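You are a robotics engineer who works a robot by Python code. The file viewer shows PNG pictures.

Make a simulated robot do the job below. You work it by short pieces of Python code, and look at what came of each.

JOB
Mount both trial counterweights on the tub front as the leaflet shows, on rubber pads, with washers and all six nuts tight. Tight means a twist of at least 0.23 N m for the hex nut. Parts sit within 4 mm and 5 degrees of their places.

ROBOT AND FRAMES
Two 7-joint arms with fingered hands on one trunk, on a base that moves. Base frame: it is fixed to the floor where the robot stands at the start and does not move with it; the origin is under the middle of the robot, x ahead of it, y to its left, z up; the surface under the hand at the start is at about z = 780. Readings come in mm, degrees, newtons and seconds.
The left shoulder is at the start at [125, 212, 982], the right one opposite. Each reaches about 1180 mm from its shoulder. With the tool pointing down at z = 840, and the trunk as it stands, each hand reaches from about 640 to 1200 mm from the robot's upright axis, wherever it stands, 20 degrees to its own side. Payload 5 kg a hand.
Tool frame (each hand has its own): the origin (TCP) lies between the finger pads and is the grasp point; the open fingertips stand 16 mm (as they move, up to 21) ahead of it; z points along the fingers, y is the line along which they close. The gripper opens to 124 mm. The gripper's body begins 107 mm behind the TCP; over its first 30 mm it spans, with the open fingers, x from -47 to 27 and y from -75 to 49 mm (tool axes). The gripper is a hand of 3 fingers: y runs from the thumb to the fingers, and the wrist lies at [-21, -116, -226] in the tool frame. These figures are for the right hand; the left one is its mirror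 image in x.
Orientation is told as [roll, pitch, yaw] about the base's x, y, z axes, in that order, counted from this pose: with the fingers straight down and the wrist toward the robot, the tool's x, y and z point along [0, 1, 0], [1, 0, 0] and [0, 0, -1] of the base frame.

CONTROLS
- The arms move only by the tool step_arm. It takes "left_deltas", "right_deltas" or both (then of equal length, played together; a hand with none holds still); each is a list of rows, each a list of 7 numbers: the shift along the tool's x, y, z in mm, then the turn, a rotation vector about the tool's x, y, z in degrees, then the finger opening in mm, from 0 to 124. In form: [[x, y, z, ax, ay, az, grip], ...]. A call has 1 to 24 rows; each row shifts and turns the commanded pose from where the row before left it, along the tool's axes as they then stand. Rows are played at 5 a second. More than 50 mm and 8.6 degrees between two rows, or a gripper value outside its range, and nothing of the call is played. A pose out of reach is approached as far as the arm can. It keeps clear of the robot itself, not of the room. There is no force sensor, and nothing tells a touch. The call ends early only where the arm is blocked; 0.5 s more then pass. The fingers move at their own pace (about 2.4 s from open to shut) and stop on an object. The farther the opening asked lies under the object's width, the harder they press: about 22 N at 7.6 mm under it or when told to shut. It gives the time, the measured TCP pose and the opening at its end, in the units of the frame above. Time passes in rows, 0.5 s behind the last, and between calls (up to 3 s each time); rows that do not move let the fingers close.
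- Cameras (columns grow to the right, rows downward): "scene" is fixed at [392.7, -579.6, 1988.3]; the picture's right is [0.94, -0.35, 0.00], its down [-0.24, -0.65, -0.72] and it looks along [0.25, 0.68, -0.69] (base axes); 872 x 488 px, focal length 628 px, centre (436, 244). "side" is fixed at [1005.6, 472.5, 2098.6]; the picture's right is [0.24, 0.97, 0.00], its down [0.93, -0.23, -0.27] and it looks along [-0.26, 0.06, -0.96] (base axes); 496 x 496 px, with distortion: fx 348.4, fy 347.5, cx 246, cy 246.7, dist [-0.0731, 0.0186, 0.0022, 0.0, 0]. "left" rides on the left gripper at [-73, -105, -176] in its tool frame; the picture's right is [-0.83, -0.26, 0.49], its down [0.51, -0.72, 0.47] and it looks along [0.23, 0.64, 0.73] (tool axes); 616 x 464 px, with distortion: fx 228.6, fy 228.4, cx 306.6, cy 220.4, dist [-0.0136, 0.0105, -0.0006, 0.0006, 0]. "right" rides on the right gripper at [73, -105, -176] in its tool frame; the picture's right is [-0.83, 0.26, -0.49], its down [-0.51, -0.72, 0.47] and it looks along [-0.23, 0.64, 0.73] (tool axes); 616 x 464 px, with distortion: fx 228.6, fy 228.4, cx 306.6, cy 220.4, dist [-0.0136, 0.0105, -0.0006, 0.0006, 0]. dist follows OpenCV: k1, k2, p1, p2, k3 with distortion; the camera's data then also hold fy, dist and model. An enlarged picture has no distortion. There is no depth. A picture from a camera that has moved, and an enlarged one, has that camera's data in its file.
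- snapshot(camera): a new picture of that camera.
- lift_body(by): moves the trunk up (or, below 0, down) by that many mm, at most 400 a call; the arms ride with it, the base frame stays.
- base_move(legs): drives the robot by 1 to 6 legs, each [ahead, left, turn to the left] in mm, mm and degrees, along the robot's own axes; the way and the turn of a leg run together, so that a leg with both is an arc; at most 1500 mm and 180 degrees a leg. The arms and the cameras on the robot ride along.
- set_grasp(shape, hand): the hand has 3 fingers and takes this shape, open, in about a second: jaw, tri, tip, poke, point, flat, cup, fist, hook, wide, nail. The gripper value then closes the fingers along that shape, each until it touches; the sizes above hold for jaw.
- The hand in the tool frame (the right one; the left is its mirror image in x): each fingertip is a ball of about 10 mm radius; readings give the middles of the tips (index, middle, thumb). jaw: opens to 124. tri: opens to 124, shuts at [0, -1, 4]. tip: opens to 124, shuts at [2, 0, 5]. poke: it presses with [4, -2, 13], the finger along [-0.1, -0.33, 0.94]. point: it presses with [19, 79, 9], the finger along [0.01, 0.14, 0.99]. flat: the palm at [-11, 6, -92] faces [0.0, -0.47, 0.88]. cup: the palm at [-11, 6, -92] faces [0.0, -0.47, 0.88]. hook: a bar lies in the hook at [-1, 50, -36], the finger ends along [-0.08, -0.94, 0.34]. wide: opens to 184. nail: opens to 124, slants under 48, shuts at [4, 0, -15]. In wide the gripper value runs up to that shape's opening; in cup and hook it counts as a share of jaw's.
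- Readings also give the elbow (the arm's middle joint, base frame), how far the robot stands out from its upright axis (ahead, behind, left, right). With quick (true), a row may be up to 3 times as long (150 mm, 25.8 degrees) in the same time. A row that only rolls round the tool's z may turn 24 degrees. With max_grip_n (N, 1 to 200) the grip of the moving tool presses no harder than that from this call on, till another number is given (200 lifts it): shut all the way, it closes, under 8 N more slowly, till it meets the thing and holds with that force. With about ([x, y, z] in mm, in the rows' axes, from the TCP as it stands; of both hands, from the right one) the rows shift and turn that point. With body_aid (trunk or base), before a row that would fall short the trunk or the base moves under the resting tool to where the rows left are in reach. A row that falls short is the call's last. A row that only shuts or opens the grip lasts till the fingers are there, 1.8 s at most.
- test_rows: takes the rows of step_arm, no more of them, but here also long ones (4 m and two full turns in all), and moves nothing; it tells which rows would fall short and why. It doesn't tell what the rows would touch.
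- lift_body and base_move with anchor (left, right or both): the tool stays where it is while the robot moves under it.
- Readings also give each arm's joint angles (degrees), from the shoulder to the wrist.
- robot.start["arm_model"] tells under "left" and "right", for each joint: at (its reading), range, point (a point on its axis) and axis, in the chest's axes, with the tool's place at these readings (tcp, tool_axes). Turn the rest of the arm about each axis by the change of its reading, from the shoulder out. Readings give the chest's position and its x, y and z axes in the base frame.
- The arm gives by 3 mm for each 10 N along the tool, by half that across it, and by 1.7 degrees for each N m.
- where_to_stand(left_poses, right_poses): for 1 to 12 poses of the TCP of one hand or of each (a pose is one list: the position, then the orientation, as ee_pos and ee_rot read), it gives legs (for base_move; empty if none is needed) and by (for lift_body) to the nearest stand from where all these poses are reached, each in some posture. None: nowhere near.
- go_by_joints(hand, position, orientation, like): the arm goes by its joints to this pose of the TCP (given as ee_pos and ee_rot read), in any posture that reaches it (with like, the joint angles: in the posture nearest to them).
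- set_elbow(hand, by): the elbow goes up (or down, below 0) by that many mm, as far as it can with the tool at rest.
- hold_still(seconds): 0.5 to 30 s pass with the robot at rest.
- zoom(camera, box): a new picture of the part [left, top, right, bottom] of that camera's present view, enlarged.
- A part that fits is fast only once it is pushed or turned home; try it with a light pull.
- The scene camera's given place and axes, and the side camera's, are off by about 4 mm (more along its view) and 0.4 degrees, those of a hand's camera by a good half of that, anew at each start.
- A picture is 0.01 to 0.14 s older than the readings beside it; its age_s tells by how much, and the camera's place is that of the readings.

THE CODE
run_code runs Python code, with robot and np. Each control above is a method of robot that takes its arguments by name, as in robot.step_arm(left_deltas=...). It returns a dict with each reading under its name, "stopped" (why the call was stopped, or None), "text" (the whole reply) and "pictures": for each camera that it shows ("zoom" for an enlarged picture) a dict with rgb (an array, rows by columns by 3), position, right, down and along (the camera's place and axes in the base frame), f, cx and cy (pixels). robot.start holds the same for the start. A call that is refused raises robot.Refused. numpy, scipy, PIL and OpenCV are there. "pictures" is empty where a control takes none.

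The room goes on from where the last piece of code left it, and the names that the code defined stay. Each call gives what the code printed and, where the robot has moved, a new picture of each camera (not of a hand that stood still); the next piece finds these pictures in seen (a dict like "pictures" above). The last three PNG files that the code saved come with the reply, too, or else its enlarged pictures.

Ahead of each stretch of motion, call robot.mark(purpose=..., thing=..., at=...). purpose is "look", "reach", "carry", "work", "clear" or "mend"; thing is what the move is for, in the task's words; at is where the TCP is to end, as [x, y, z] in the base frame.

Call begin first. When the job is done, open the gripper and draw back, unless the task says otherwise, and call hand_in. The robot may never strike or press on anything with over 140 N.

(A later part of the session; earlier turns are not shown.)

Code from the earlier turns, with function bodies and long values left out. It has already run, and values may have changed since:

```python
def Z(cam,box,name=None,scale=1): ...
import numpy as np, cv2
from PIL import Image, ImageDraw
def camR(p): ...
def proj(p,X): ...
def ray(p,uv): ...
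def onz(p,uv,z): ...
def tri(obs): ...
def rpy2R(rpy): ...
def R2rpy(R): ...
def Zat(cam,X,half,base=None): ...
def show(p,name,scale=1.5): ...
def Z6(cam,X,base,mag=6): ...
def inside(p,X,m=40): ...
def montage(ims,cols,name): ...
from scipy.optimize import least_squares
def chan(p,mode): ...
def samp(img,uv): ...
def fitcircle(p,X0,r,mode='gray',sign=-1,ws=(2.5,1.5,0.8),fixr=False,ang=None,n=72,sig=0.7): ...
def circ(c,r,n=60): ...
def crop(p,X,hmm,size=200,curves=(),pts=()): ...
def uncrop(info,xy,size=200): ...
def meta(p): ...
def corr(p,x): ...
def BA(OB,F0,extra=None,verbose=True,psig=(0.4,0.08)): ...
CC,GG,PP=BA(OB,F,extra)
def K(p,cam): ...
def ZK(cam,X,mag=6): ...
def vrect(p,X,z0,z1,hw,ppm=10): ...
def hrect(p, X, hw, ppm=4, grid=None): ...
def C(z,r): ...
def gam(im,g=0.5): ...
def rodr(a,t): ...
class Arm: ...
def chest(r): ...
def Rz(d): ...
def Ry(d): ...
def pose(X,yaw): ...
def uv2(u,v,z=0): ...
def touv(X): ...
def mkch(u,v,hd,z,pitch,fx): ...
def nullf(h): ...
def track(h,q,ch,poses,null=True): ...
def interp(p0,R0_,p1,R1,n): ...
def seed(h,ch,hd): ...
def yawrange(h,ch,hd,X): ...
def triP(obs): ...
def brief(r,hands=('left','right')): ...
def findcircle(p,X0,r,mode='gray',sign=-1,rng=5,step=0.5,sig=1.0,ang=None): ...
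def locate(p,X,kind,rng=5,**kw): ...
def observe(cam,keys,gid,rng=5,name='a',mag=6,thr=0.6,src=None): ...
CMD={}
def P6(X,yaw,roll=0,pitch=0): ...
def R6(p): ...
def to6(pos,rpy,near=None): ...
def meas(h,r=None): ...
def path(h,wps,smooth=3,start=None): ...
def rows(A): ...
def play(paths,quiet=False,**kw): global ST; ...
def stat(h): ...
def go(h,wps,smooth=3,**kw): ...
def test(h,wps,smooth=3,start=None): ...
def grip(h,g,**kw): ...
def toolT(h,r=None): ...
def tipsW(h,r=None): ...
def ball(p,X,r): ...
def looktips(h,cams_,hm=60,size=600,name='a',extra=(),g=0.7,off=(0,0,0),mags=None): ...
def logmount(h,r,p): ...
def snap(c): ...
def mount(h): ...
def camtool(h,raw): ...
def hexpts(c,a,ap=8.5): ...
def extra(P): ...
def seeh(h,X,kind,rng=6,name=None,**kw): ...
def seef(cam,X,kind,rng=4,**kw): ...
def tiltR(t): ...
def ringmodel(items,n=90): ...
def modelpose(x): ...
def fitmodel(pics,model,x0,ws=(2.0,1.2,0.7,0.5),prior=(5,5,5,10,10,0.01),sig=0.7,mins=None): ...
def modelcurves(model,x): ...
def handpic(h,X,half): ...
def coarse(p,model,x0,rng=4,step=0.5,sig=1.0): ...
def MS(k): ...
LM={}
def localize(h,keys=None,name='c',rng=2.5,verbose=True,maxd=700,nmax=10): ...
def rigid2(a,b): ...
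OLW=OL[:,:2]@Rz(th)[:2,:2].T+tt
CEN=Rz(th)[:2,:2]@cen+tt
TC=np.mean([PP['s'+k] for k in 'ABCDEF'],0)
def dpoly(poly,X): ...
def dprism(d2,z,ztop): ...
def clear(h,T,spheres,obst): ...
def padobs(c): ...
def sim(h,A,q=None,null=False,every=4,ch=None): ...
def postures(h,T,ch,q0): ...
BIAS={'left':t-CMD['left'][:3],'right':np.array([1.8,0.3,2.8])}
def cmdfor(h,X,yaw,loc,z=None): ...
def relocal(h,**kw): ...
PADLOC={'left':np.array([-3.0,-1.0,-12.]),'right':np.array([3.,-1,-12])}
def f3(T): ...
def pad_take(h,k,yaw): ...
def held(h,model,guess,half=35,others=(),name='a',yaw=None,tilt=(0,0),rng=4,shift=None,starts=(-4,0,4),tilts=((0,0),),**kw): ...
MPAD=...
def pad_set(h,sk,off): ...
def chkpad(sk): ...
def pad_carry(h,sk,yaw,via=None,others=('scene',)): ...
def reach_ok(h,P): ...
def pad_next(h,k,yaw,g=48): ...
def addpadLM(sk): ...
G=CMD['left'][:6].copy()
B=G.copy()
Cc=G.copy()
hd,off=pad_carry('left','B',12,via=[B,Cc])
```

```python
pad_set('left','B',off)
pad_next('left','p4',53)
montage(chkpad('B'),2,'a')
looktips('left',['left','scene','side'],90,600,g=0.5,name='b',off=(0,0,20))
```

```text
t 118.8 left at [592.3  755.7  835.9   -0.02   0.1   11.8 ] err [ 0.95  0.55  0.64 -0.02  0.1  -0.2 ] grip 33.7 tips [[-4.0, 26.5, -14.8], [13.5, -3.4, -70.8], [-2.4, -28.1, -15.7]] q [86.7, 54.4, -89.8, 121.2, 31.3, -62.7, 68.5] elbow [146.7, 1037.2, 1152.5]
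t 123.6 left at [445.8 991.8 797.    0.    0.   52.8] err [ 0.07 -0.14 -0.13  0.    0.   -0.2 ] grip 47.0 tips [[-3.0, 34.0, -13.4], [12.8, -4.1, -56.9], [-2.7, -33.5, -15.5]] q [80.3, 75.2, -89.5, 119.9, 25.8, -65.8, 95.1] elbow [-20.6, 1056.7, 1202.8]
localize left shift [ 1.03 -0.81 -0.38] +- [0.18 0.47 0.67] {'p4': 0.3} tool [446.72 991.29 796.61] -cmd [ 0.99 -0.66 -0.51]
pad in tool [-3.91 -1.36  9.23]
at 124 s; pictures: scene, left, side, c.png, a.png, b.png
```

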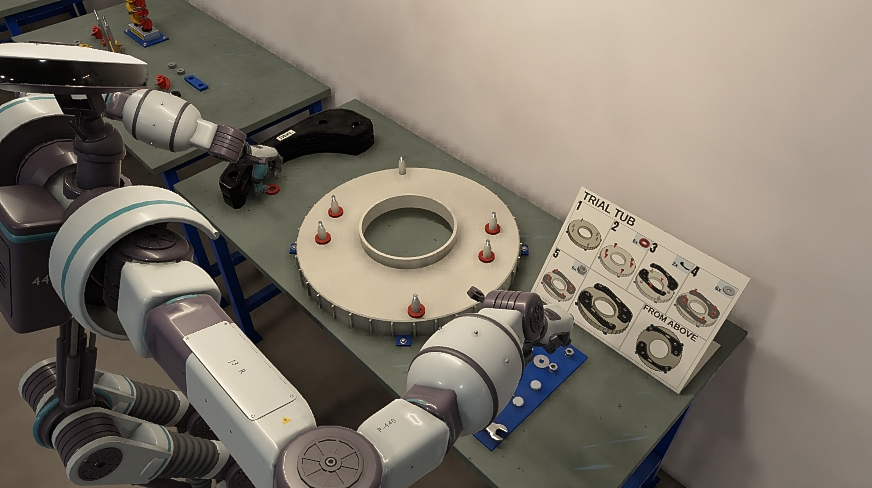

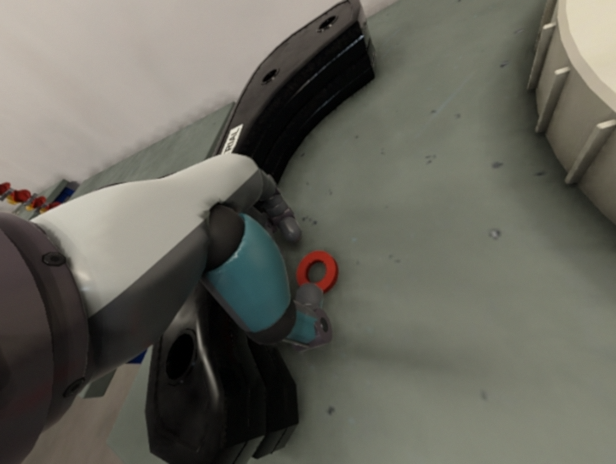

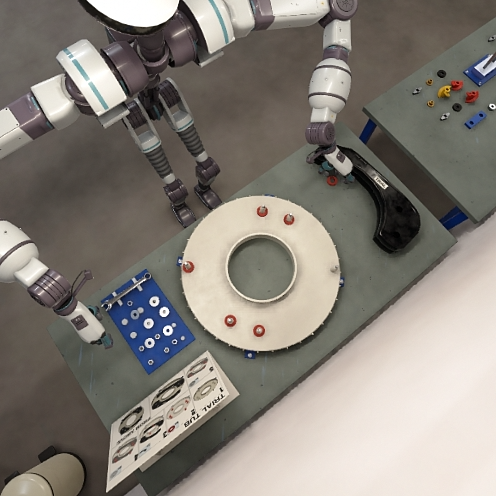

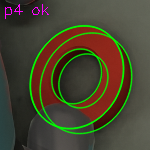

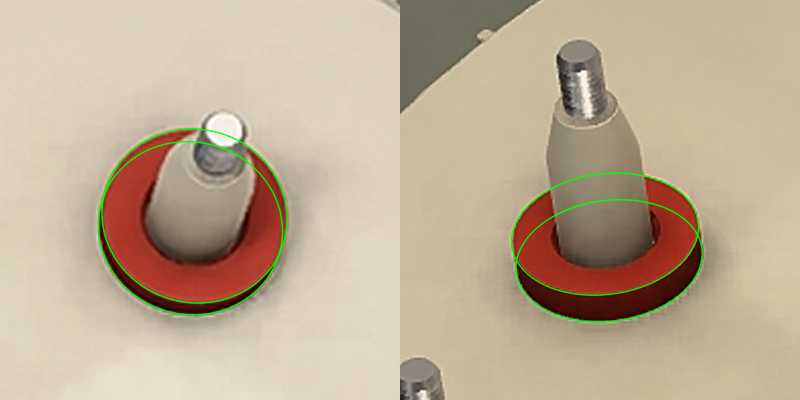

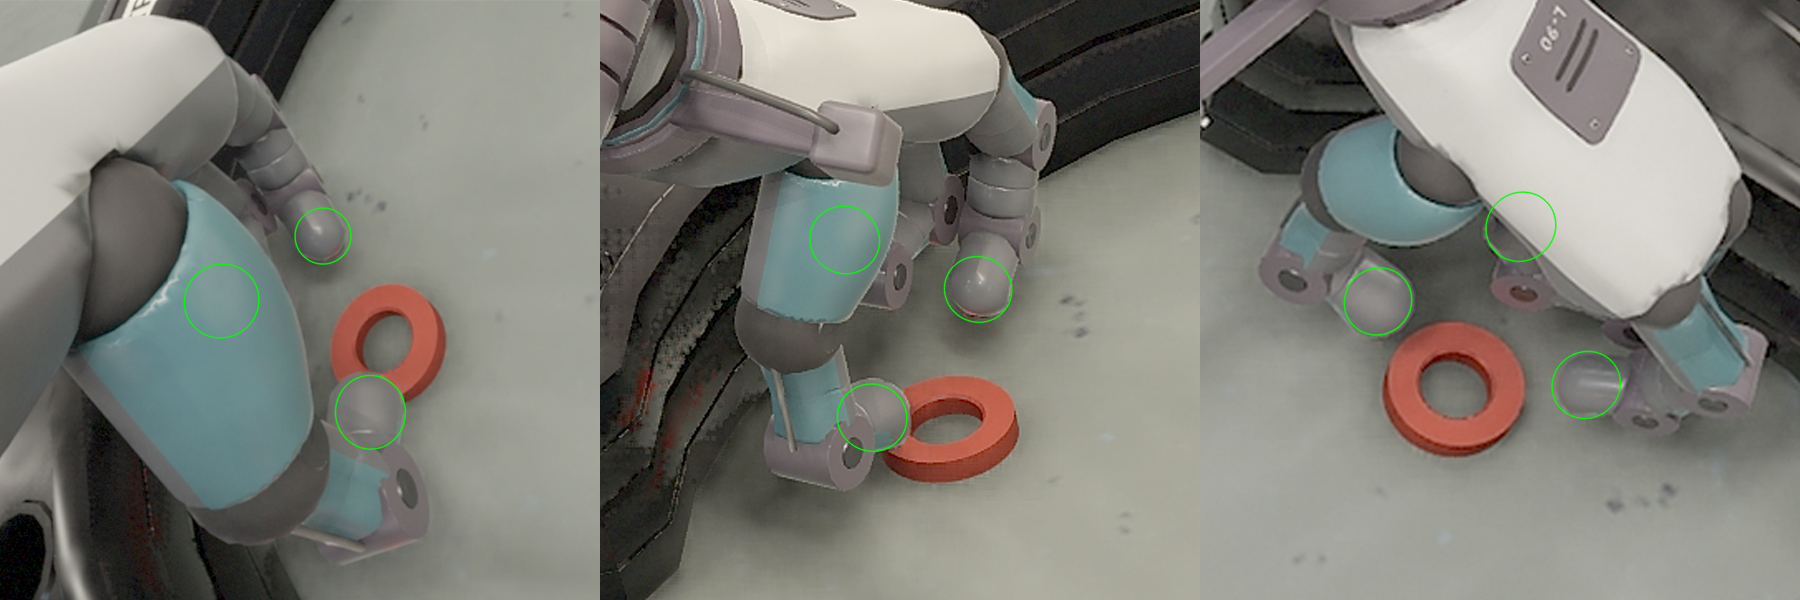

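```python
pad_take('left','p4',53)
G=CMD['left'][:6].copy()
B=G.copy(); B[2]=860; B[:2]+=[20,-15]; Cc=G.copy(); Cc[:2]+=[110,-45]; Cc[2]=920; Cc[5]=42
hd,off=pad_carry('left','C',15,via=[B,Cc])
```

```text
t 124.8 left at [446.2  992.3  776.     0.08  -0.06  53.  ] err [ 1.83  1.67  1.69  0.08 -0.06  0.  ] grip 46.6 tips [[-3.3, 34.4, -14.8], [12.8, -4.1, -56.9], [-2.7, -33.5, -15.5]] q [78.5, 74.0, -89.8, 118.2, 23.6, -64.7, 96.5] elbow [-14.2, 1053.5, 1192.9]
t 125.9 left at [445.  991.5 775.1   0.1  -0.2  53. ] err [ 0.63  0.87  0.79  0.1  -0.2  -0.  ] grip 36.1 tips [[-4.7, 26.6, -14.7], [13.2, -3.7, -60.0], [-2.8, -29.4, -17.7]] q [78.4, 74.0, -89.8, 118.2, 23.5, -64.7, 96.7] elbow [-14.2, 1053.5, 1192.9]
t 130.2 left at [819.1  858.6  906.1    0.19   0.05  15.1 ] err [-0.47 -1.32 -2.05  0.19  0.05  0.1 ] grip 33.8 tips [[-4.3, 25.8, -14.3], [12.5, -3.5, -70.8], [-3.6, -28.2, -17.2]] q [97.3, 38.3, -85.1, 85.1, 51.7, -56.5, 47.6] elbow [282.5, 989.8, 1185.0]
localize left shift [-0.47 -0.87 -0.42] +- [0.37 0.38 0.72] {'bC': 0.4} tool [819.36 857.99 906.19] -cmd [-0.2  -1.93 -1.96]
held: tool [ -3.7    1.43 -12.12] tilt [0.44 0.8 ] yaw 0.0 fit 0.73
pad - stud top [-0.43 -0.56 17.66]
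at 130 s; pictures: scene, left, side, c.png, a.png
```

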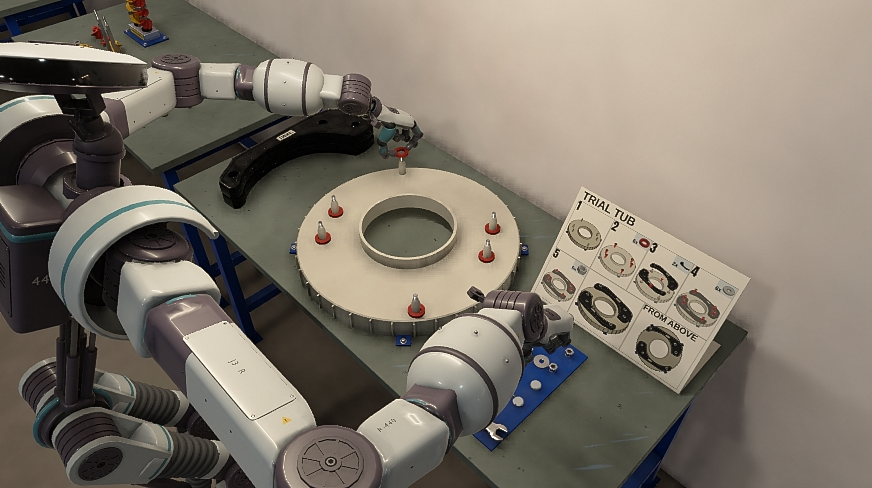

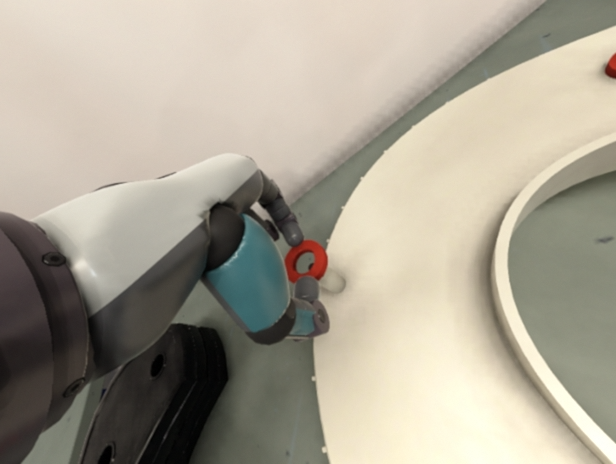

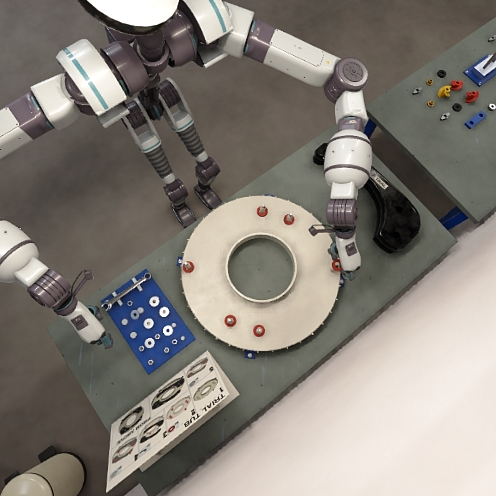

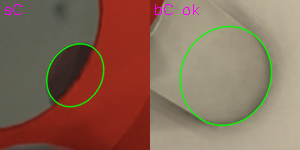

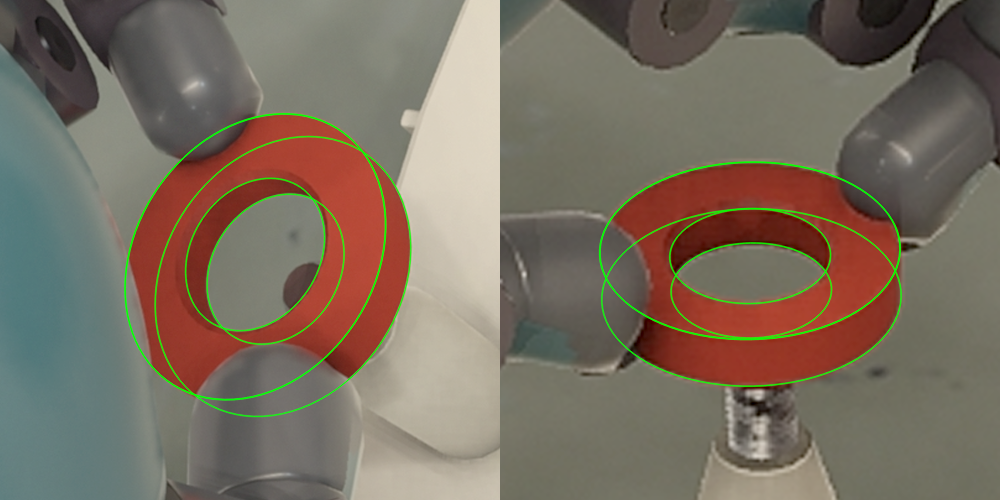

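```python
pad_set('left','C',off)
A=CMD['left'].copy(); B=A.copy(); B[2]=920; C2=B.copy(); C2[:3]+=[-40,40,40]
robot.mark(purpose='clear',thing='rubber pad',at=f3(C2))
go('left',[(A,47,10,8,2),(B,47,28),(C2,60,35)])
ST=robot.set_grasp(shape='jaw',hand='left'); CMD['left'][6]=124
ims=[]
for k in 'ABCDEF': ims+=chkpad(k)
montage(ims,4,'a')
```

```text
t 132.6 left at [820.4  860.7  838.1    0.12  -0.07  15.1 ] err [ 0.41  0.22 -0.39  0.12 -0.07  0.1 ] grip 32.1 tips [[-4.5, 23.8, -15.0], [12.5, -3.5, -70.8], [-3.1, -27.3, -16.4]] q [93.3, 36.8, -86.6, 81.3, 48.1, -51.6, 48.8] elbow [284.9, 979.1, 1149.3]
t 134.9 left at [780.4  900.5  961.3    0.17  -0.26  15.1 ] err [ 0.41  0.02  1.3   0.17 -0.26  0.1 ] grip 58.5 tips [[-0.9, 39.7, -5.8], [11.9, -3.5, -57.0], [1.3, -39.5, -7.6]] q [100.4, 45.2, -83.9, 90.8, 56.0, -58.6, 44.5] elbow [240.3, 1020.7, 1211.1]
at 136 s; pictures: scene, left, side, a.png
```

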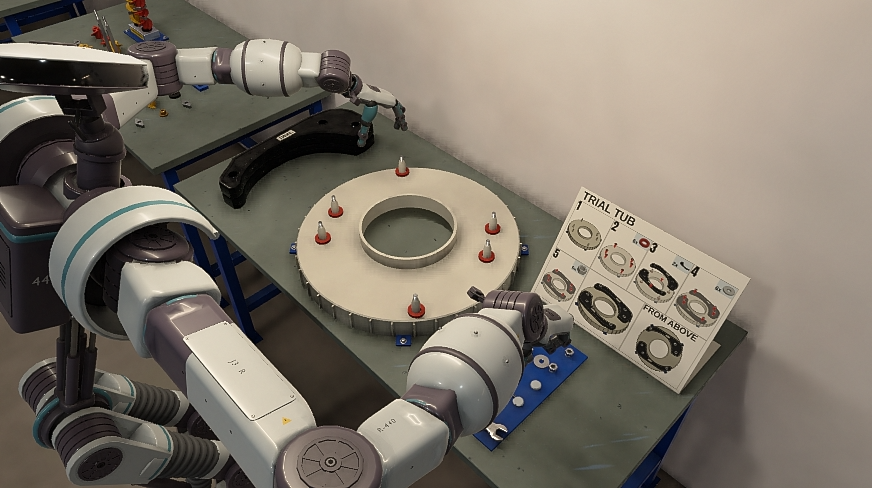

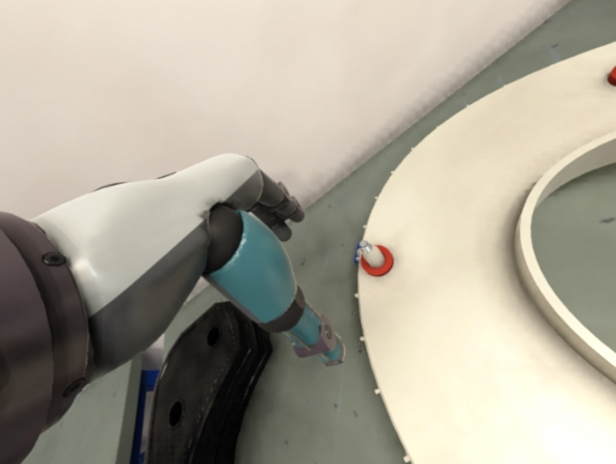

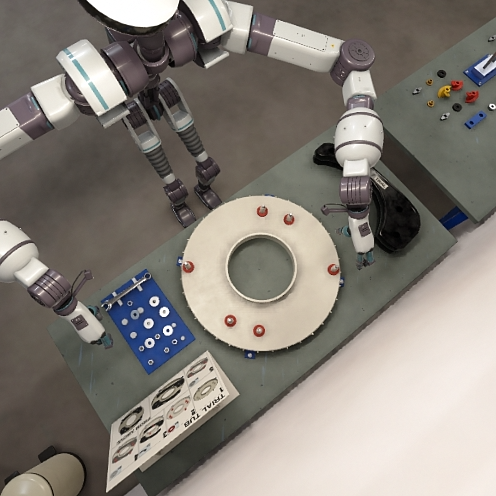

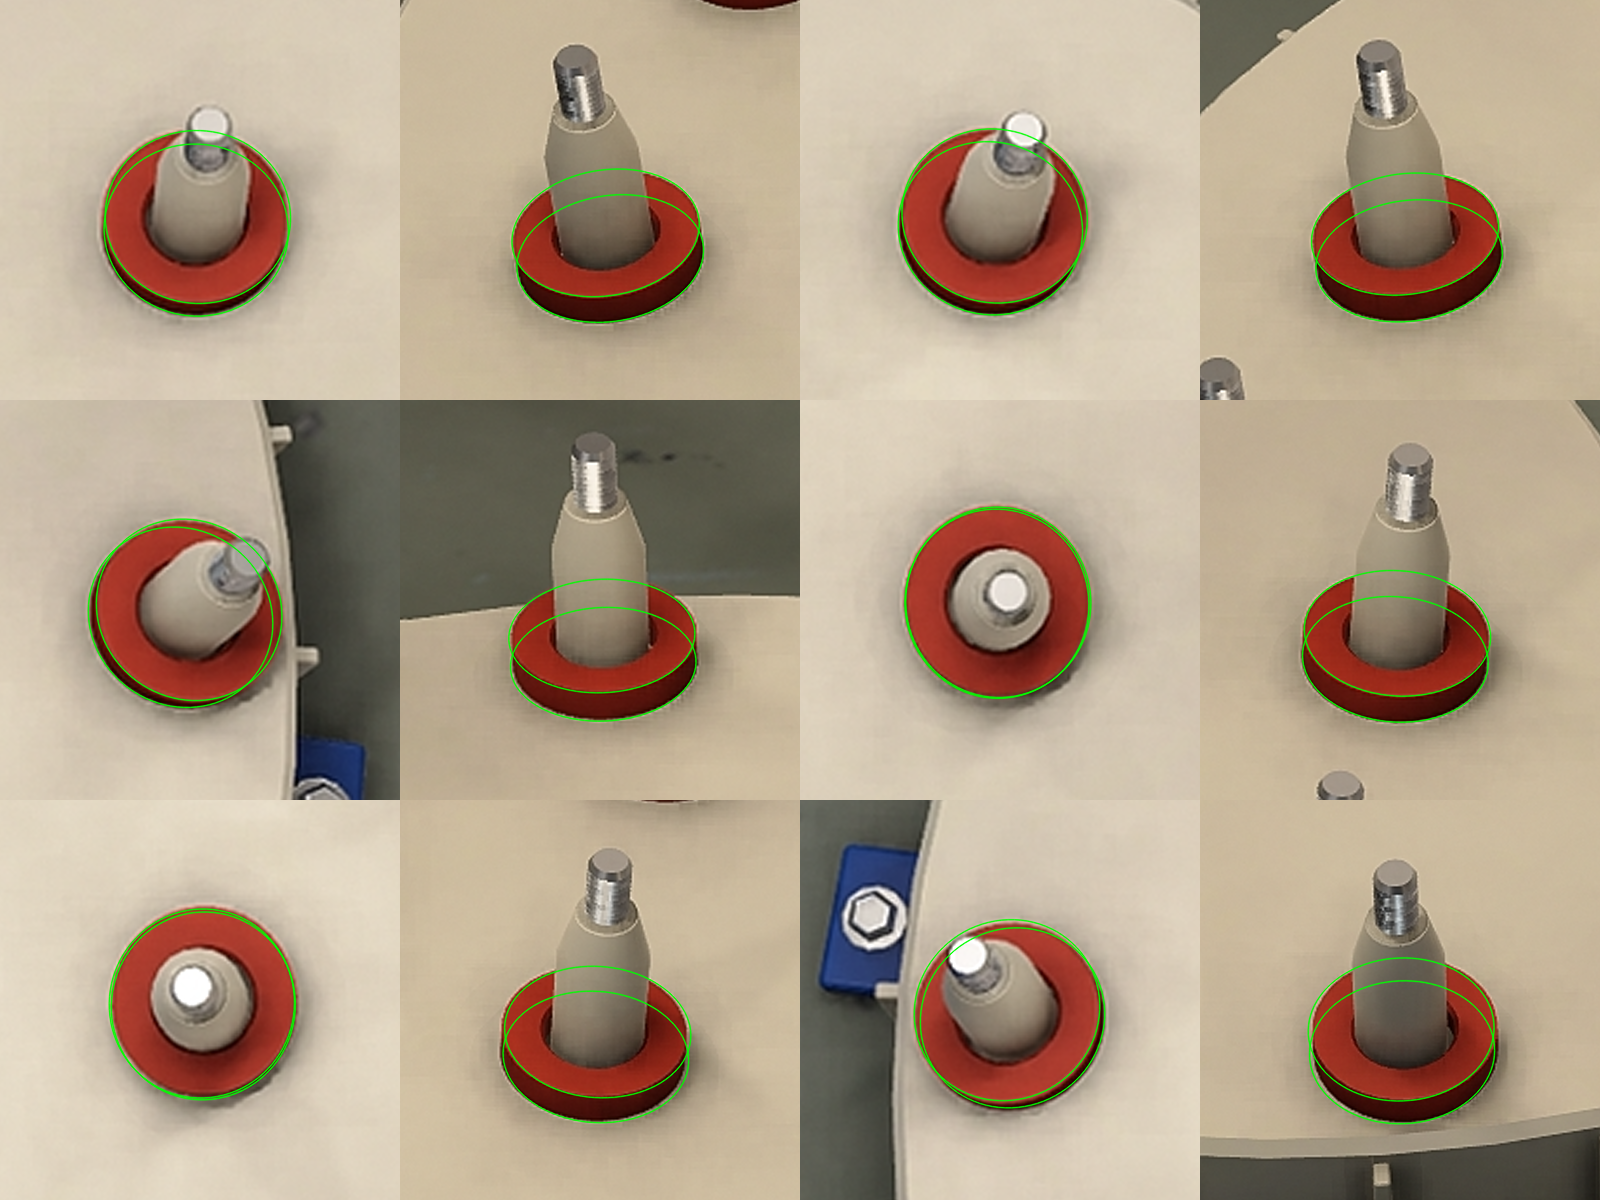

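```python
HH=np.array([PP['H1'],PP['H2'],PP['H3']])
PL={}
for nm,ks in [('near','BAF'),('far','EDC')]:
    th,tt,e=rigid2(HH,[PP['s'+k] for k in ks]); PL[nm]=(th,tt); print(nm,th,np.abs(e).max())
    O=OLW@Rz(th)[:2,:2].T+tt; c=Rz(th)[:2,:2]@CEN+tt
    print('centroid',c,touv(c),'radius',np.linalg.norm(c-TC[:2]),'min radius',-0+dpoly(O,TC))
# collar
ps=ZK('side',np.r_[TC[:2],869],5); pc=ZK('scene',np.r_[TC[:2],869],4)
for r0_ in (121,129):
    m=ringmodel([(r0_,0,'gray',0,'all')],180)
    x,fr=fitmodel([ps,pc],m,np.r_[TC[:2],869,0,0,0],prior=(5,5,5,.001,.001,.001)); print(r0_,x,fr)
c,r,e,fr=fitcircle(ps,np.r_[TC[:2],869.4],129,'gray',-1,ws=(2,1,0.7),n=180); print(c,r,fr)
c,r,e,fr=fitcircle(ps,np.r_[TC[:2],869.4],121,'gray',1,ws=(2,1,0.7),n=180); print(c,r,fr)
im=hrect(ZK('side',np.r_[TC[:2],860],2.5),np.r_[TC[:2],869.4],330,1.6).copy()
t_=lambda X:(int((TC[1]+330-X[1])*1.6),int((TC[0]+330-X[0])*1.6))
for nm,(th,tt) in PL.items():
    O=OLW@Rz(th)[:2,:2].T+tt; cv2.polylines(im,[np.array([t_(X) for X in O])],True,(0,120,0),1); cv2.circle(im,t_(Rz(th)[:2,:2]@CEN+tt),4,(255,0,255),-1)
Image.fromarray(im).save('a.png')
p=ZK('scene',[590,1130,830],6); Image.fromarray(gam(crop(p,[590,1130,830],110,1000,[np.c_[np.vstack([OLW,OLW[:1]]),np.full(len(OLW)+1,z)] for z in(859.4,779.4)])[0],0.4)).save('b.png')
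```

```text
near 85.03043363924169 0.17807918216078633
centroid [578.27 583.47] [765.07 299.16] radius 174.39489388165148 min radius 159.69293153627413
far -94.9787664016626 0.1803025286551474
centroid [926.22 607.61] [1092.97  180.26] radius 174.39428917969286 min radius 159.6758040351033
121 [753.79 594.74 882.19   0.     0.     0.  ] 0.3888888888888889
129 [751.11 595.38 869.04  -0.     0.    -0.  ] 0.225
[751.2  596.07 869.4 ] 129.50981957871824 0.8222222222222222
[751.16 596.08 869.4 ] 122.39892991173328 0.8888888888888888
at 136 s; pictures: a.png, b.png
```

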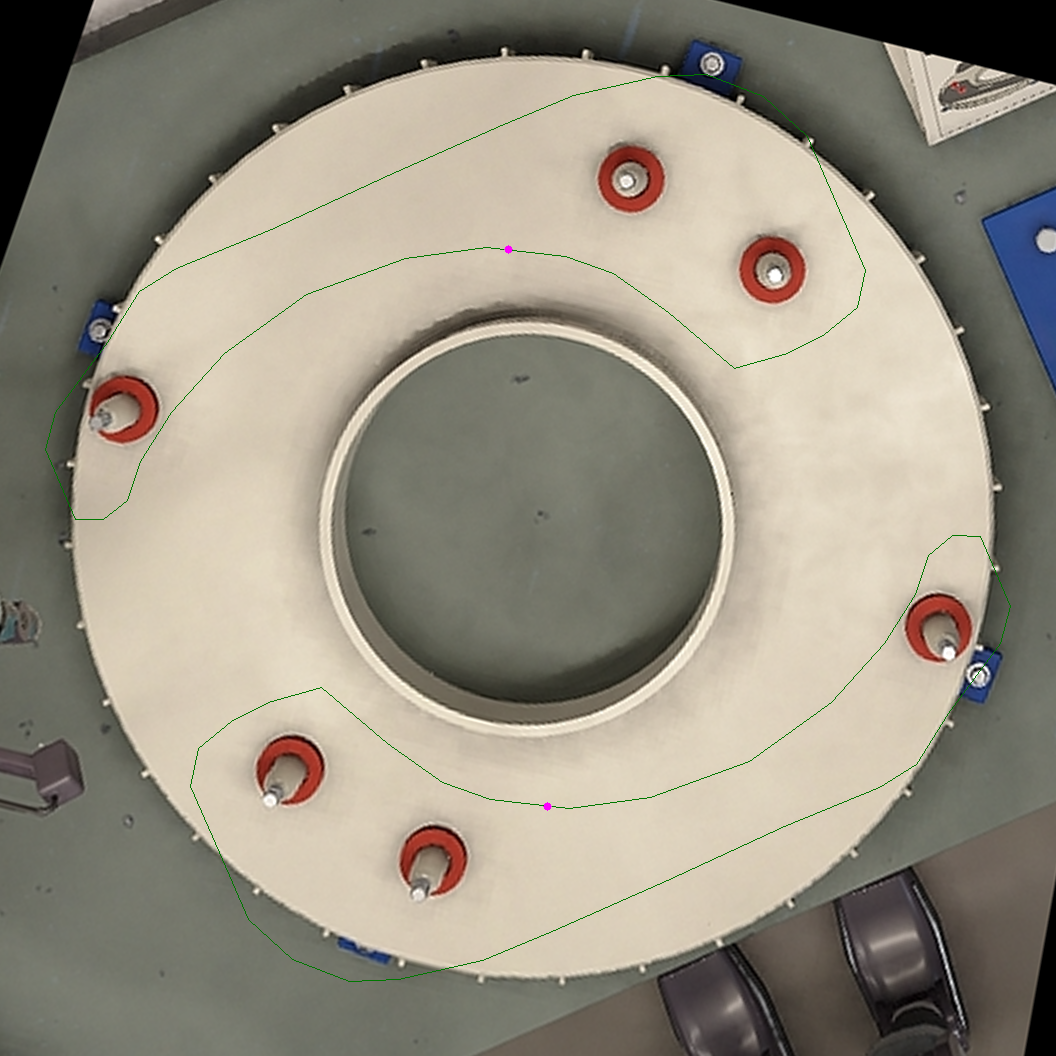

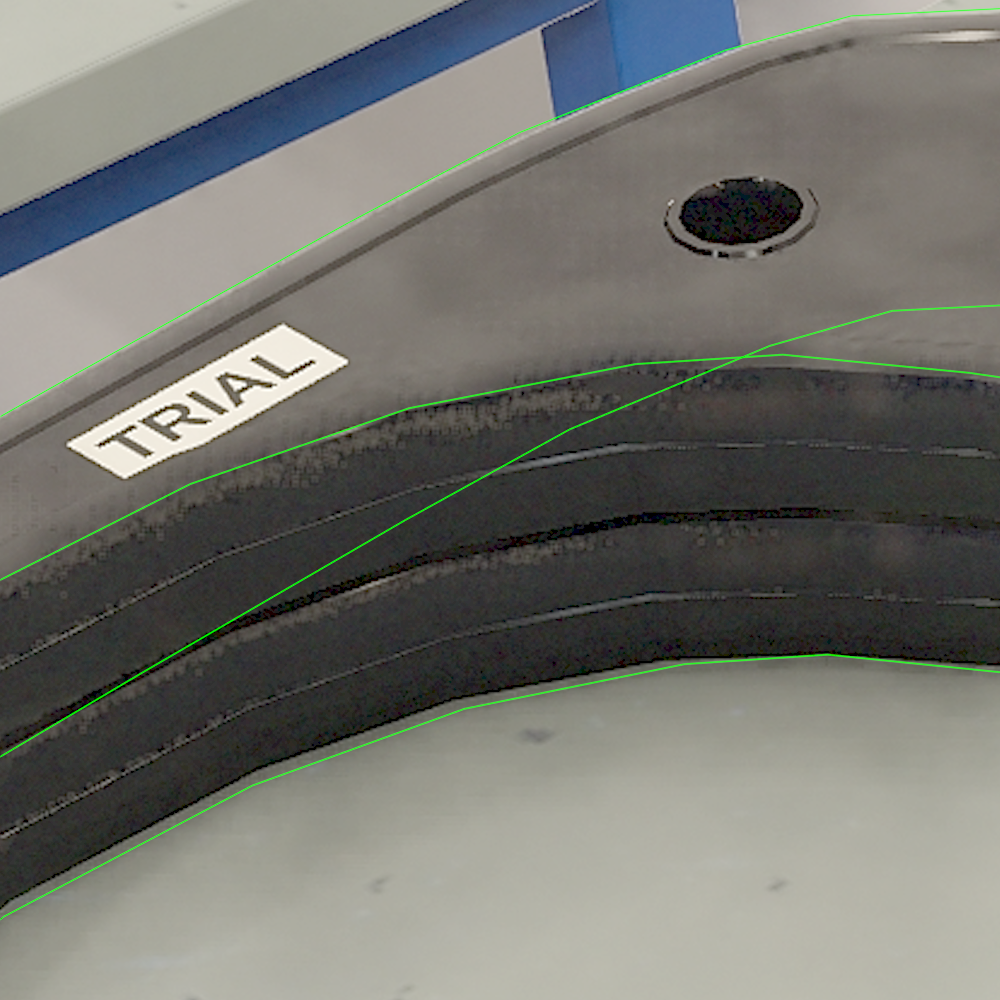

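```python
def rayhit(poly,p,d):
    out=[]
    for a,b in zip(poly,np.roll(poly,-1,0)):
        M=np.array([d,a-b]).T
        if abs(np.linalg.det(M))<1e-9: continue
        s,t=np.linalg.solve(M,a-p)
        if 0<=t<=1: out.append((s,np.degrees(np.arctan2(*(b-a)[::-1]))%180))
    return sorted(out)
# centroid with the three holes taken out
Ah=np.pi*13**2; CEN2=(CEN*47782-Ah*HH[:,:2].sum(0))/(47782-3*Ah); print(CEN,CEN2)
for yaw in (98,103,108):
    d=np.array([np.cos(np.radians(yaw)),np.sin(np.radians(yaw))]); xl=np.array([-d[1],d[0]])
    print(yaw,[[(round(s,1),round(a)) for s,a in rayhit(OLW,CEN2+xl*o,d) if abs(s)<120] for o in(-12,0,12)])
YP=103
d=np.array([np.cos(np.radians(YP)),np.sin(np.radians(YP)),0])
GP=P6(np.r_[CEN2,844]+36*d,YP)
def moved(T,th,tt,dz):
    Q=T.copy(); Q[:2]=Rz(th)[:2,:2]@T[:2]+tt; Q[2]+=dz; Q[5]+=th; return Q
GT=moved(GP,*PL['far'],28)
A=GP.copy(); A[2]=930; B=GT.copy(); B[2]=940
wps=[(A,100,40),(GP,100,20),(A,0,20),(B,0,25,4),(GT,0,20)]
sim('left',path('left',wps),every=4)
test('left',wps)
```

```text
[ 587.92 1127.67] [ 587.92 1128.54]
98 [[(np.float64(-3.0), 179), (np.float64(81.3), 27)], [(np.float64(-1.1), 179), (np.float64(77.1), 27)], [(np.float64(0.9), 179), (np.float64(72.5), 29)]]
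103 [[(np.float64(-4.1), 179), (np.float64(78.1), 27)], [(np.float64(-1.1), 179), (np.float64(74.9), 29)], [(np.float64(2.0), 179), (np.float64(71.5), 29)]]
108 [[(np.float64(-5.3), 179), (np.float64(75.7), 29)], [(np.float64(-1.1), 179), (np.float64(73.3), 29)], [(np.float64(3.1), 179), (np.float64(71.0), 29)]]
0 [780. 900. 960.  15.] q [100.  45. -84.  91.  57. -59.  44.] elbow uvz [631. 834.] 1211 
4 [725. 972. 952.  39.] q [ 99.  51. -84.  95.  47. -69.  67.] elbow uvz [599. 867.] 1210 
8 [ 653. 1068.  941.   71.] q [ 97.  55. -83.  94.  44. -84.  90.] elbow uvz [571. 891.] 1209 
12 [ 586. 1156.  925.  100.] q [ 96.  57. -81.  87.  45. -95. 107.] elbow uvz [558. 900.] 1204 
16 [ 580. 1164.  861.  103.] q [ 92.  55. -82.  83.  44. -91. 110.] elbow uvz [561. 892.] 1180 
20 [ 580. 1164.  896.  103.] q [ 94.  56. -82.  84.  45. -94. 109.] elbow uvz [559. 897.] 1193 
24 [ 608. 1123.  931.   96.] q [ 96.  55. -81.  89.  45. -95. 106.] elbow uvz [570. 891.] 1203 
28 [ 665. 1041.  932.   82.] q [ 97.  50. -83.  92.  43. -92. 101.] elbow uvz [600. 864.] 1199 
32 [722. 960. 934.  68.] q [ 98.  44. -84.  93.  42. -89.  94.] elbow uvz [633. 827.] 1195 
36 [778. 878. 935.  54.] q [ 99.  37. -85.  91.  42. -84.  87.] elbow uvz [667. 782.] 1192 
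40 [835. 796. 937.  40.] q [100.  30. -86.  87.  43. -77.  78.] elbow uvz [698. 728.] 1191 
44 [892. 715. 938.  26.] q [101.  22. -86.  79.  46. -70.  66.] elbow uvz [724. 664.] 1192 
48 [949. 633. 940.  12.] q [101.  12. -86.  69.  51. -62.  52.] elbow uvz [741. 587.] 1194 
52 [963. 613. 889.   8.] q [ 98.   9. -87.  63.  50. -56.  48.] elbow uvz [739. 558.] 1169 
54 [963. 613. 872.   8.] q [ 98.   9. -88.  62.  50. -55.  48.] elbow uvz [737. 555.] 1161 
54 rows: every row is in reach
left fingertips at the last pose, as now bent (base frame): [[1033.0, 614.0, 867.0], [1029.0, 638.0, 865.0], [893.0, 601.0, 868.0]]
at 136 s; pictures: scene, side
```

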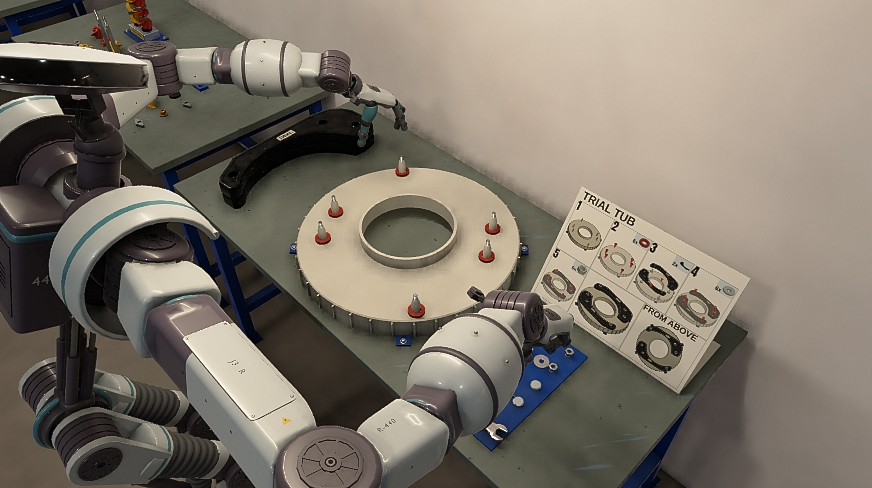

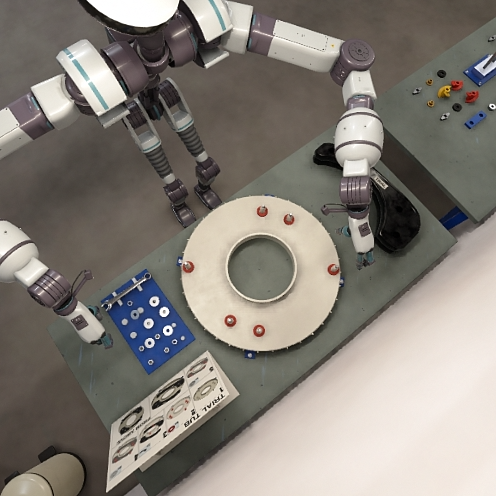

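```python
BIAS['left']=np.array([0.3,-0.7,-0.3])
G=GP.copy(); G[2]=843; G[:3]-=BIAS['left']; G[:2]+=R6(G)[:2,0]*(-1.5)
A=G.copy(); A[2]=915; A[:2]+=[8,-10]; A[5]-=4
B=G.copy(); B[2]=885
robot.mark(purpose='reach',thing='trial counterweight',at=f3(G))
go('left',[(A,102,40),(B,102,25),(G,102,14)])
grip('left',0,max_grip_n=200)
looktips('left',['left','scene','side'],90,600,g=0.5,name='b')
```

```text
t 139.8 left at [ 582.   1163.4   839.7    -0.19   -0.05  103.2 ] err [ 1.02 -1.25 -3.6  -0.19 -0.05  0.2 ] grip 101.2 tips [[-7.6, 61.2, 4.8], [14.5, 60.8, 5.0], [-0.5, -62.3, 2.6]] q [89.9, 53.8, -82.4, 80.7, 43.4, -89.5, 110.9] elbow [158.1, 1037.0, 1171.6]
t 141.3 left at [ 581.9  1163.7   840.1    -0.19   -0.05  103.2 ] err [ 0.92 -0.95 -3.2  -0.19 -0.05  0.2 ] grip 76.5 tips [[-7.9, 52.5, 5.7], [15.1, 45.7, 5.1], [0.1, -48.5, 3.1]] q [90.0, 53.9, -82.4, 80.7, 43.4, -89.5, 110.9] elbow [158.1, 1037.0, 1171.6]
at 141 s; pictures: scene, left, side, b.png
```

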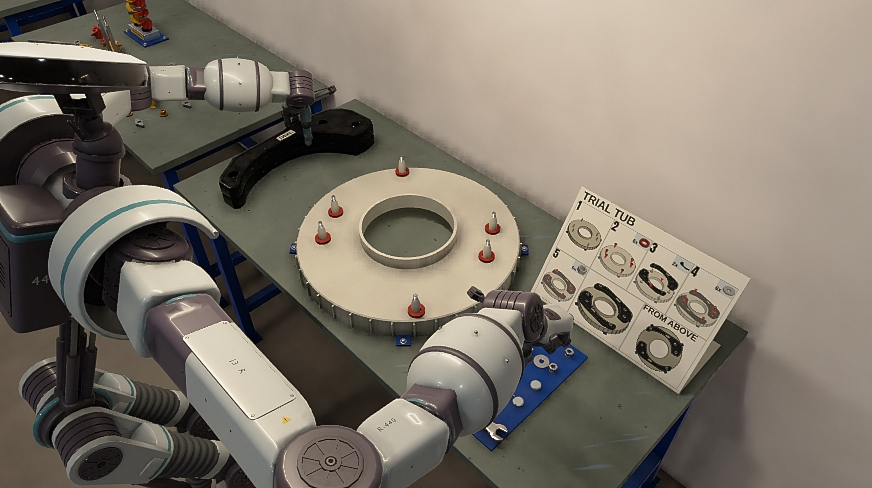

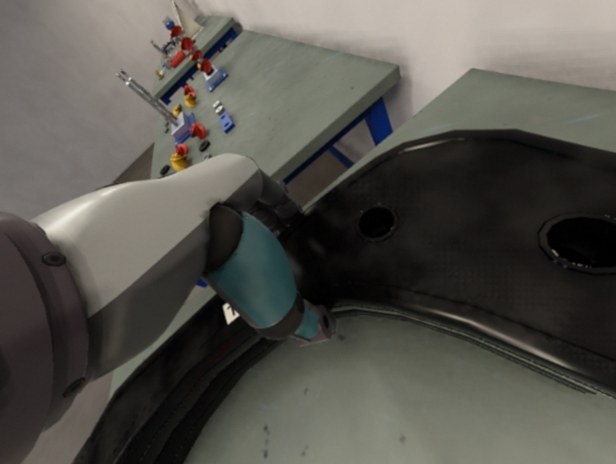

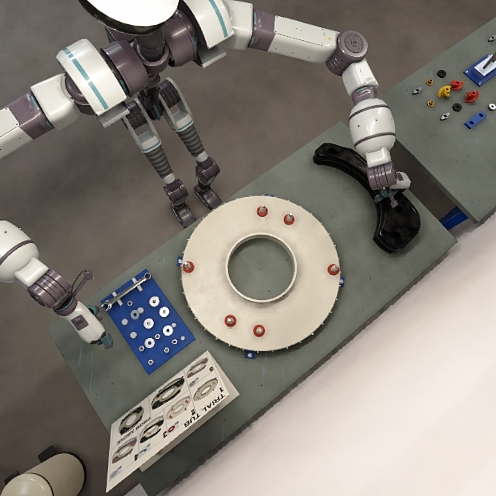

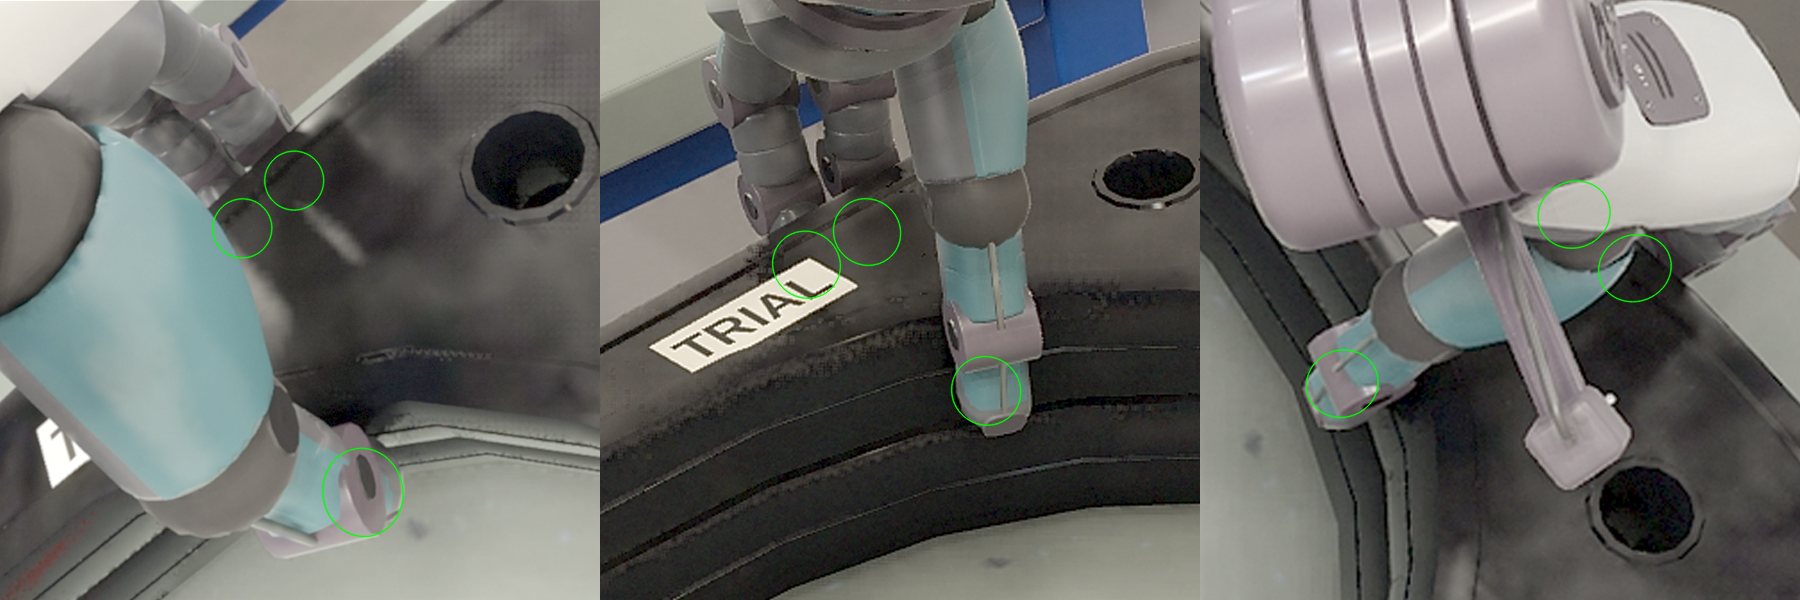

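```python
WO=np.r_[CEN2,PP['H1'][2]]   # weight frame: origin over the centroid on the top face, axes as it lay at first
HL=HH-WO; HL[:,2]=0
MHOLE=ringmodel([(13.65,0,'gray',1,'all')],60)
def wpose(x0,cams_=('side','scene'),rng=8,name='a',verbose=True):
    x=np.array(x0,float); obs=[]; ims=[]
    for cam in cams_:
        base=K(snap(cam),cam)
        for i in range(3):
            X=x[:3]+modelpose(x)@HL[i]
            if not inside(base,X,8): continue
            p=K(Z6(cam,X,base,6 if cam in('side','scene') else 2.5),cam); p=dict(p,rgb=gam(p['rgb'],0.55))
            y0,_=coarse(p,MHOLE,np.r_[X,x[3:5],0],rng,step=0.7)
            y,fr=fitmodel([p],MHOLE,y0,ws=(1.5,1.0,0.7),prior=(5,5,0.001,0.001,0.001,0.001),sig=1.2)
            uvc=proj(p,y[:3])[0]; inn=samp(chan(p,'gray'),proj(p,circ(y[:3],11.5))).mean(); out=samp(chan(p,'gray'),proj(p,circ(y[:3],15))).mean()
            ok=fr>0.5 and inn<out
            im=crop(p,y[:3],25,200,modelcurves(MHOLE,y))[0]; cv2.putText(im,'%s H%d %.2f %s'%(cam,i+1,fr,'ok' if ok else ''),(3,14),0,0.45,(255,255,0),1); ims.append(im)
            if ok: obs.append((i,p['position'],ray(p,uvc)[0],1.0 if cam in('side','scene') else 0.3))
    def res(y):
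        R=modelpose(y); return np.concatenate([w*np.cross(y[:3]+R@HL[i]-c,d) for i,c,d,w in obs]+[0.01*(y-x)])
    s=least_squares(res,x,loss='soft_l1',f_scale=0.5); y=s.x
    if name: montage(ims,6,name)
    if verbose: print('weight',y,'n',len(obs),'res',np.abs(s.fun[:-6]).max().round(2),'holes z',(y[:3]+HL@modelpose(y).T)[:,2])
    return y
w0=wpose(np.r_[WO,0,0,0],name=None)
m0=meas('left')
GT=moved(CMD['left'][:6],*PL['far'],28)
robot.mark(purpose='carry',thing='trial counterweight',at=f3(GT))
G=CMD['left'].copy(); G[2]+=18
go('left',[(G,0,4)],smooth=2)
print('hand rose',meas('left')-m0)
w1=wpose(w0+[0,0,14,0,0,0],rng=12)
```

```text
weight [ 587.89 1128.41  859.51    0.07    0.05    0.02] n 6 res 0.21 holes z [859.37 859.51 859.54]
t 143.0 left at [ 581.   1165.3   859.2    -0.22    0.05  103.2 ] err [ 0.02  0.65 -2.1  -0.22  0.05  0.2 ] grip 73.1 tips [[-8.6, 50.3, 5.0], [16.5, 44.2, 4.8], [1.4, -45.7, 3.9]] q [90.7, 54.7, -81.4, 82.2, 43.7, -91.3, 110.3] elbow [152.2, 1043.0, 1176.7]
hand rose [-0.9   1.6  19.1  -0.02  0.1  -0.  ]
weight [ 589.28 1131.94  855.81    0.39    1.21    0.28] n 3 res 0.02 holes z [852.3  854.64 859.93]
at 143 s; pictures: scene, left, side, a.png
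```

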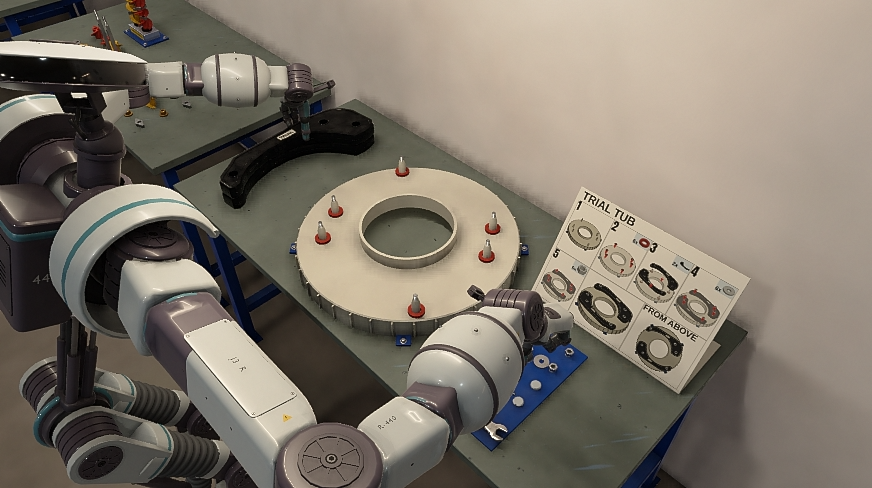

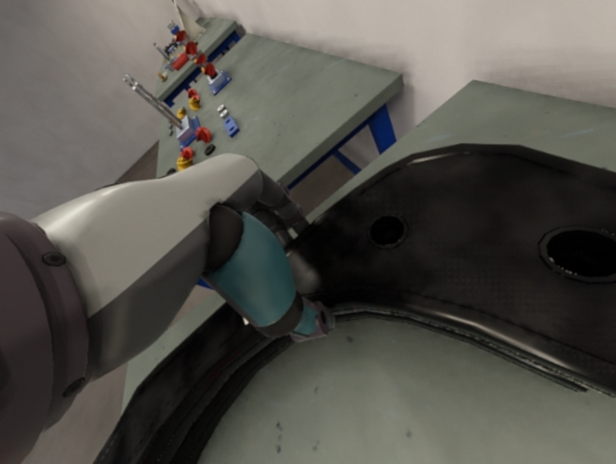

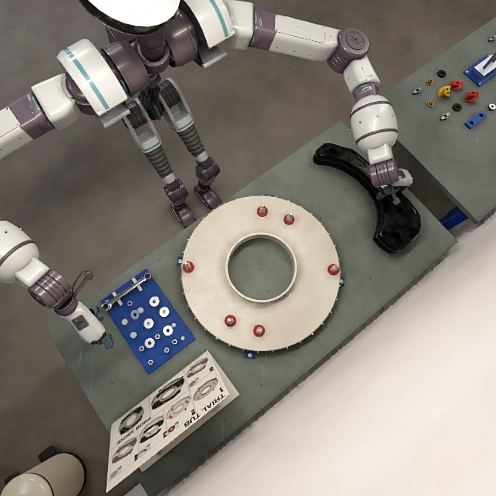

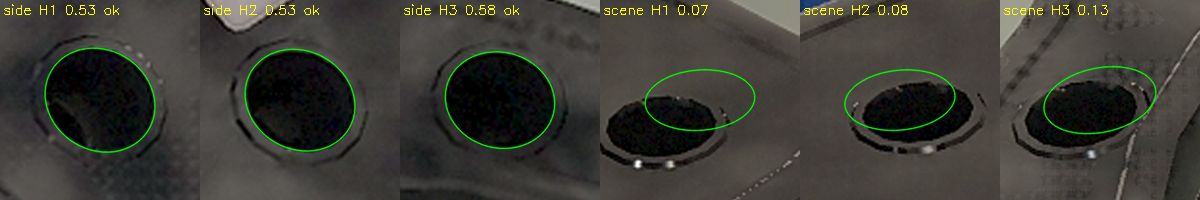

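```python
w1=wpose(w0,rng=6)
looktips('left',['left','scene','side'],90,600,g=0.5,name='b')
print(ST['text'])
```

```text
weight [ 590.45 1129.99  859.29    0.03    0.01   -0.3 ] n 6 res 0.08 holes z [859.26 859.31 859.25]
t: 143.0
left_ee_pos: [581.0, 1165.3, 859.2]
left_ee_rot: [0.1, 0.2, 103.2]
left_grip_width: 73.1
left_shape: jaw
left_fingertips: [[-8.6, 50.3, 5.0], [16.5, 44.2, 4.8], [1.4, -45.7, 3.9]]
left_joint angles: [90.7, 54.7, -81.4, 82.2, 43.7, -91.3, 110.3]
left_elbow: [152.2, 1043.0, 1176.7]
right_ee_pos: [846.5, 46.6, 963.4]
right_ee_rot: [-0.1, 0.0, 14.9]
right_grip_width: 47.9
right_shape: nail
right_fingertips: [[3.3, 34.0, -14.7], [-13.2, -3.7, -56.6], [1.2, -34.7, -15.7]]
right_joint angles: [88.2, 97.1, -80.3, 111.8, 66.1, -42.8, 35.4]
right_elbow: [385.2, -243.5, 1304.1]
left joints allow a turn about the tool's z of: [200.0, -90.0]
trunk travel left (down, up): [-476.0, 87.0]
robot x, y, heading: [69.8, 369.6, 23.9]
stands out: [853.0, 260.0, 665.0, 772.0]
chest position: [109.2, 389.6, 1294.4]
chest axes: [[0.8448, 0.3702, -0.3864], [-0.4017, 0.9158, -0.001], [0.3535, 0.1561, 0.9223]]
at 143 s; pictures: a.png, b.png
```

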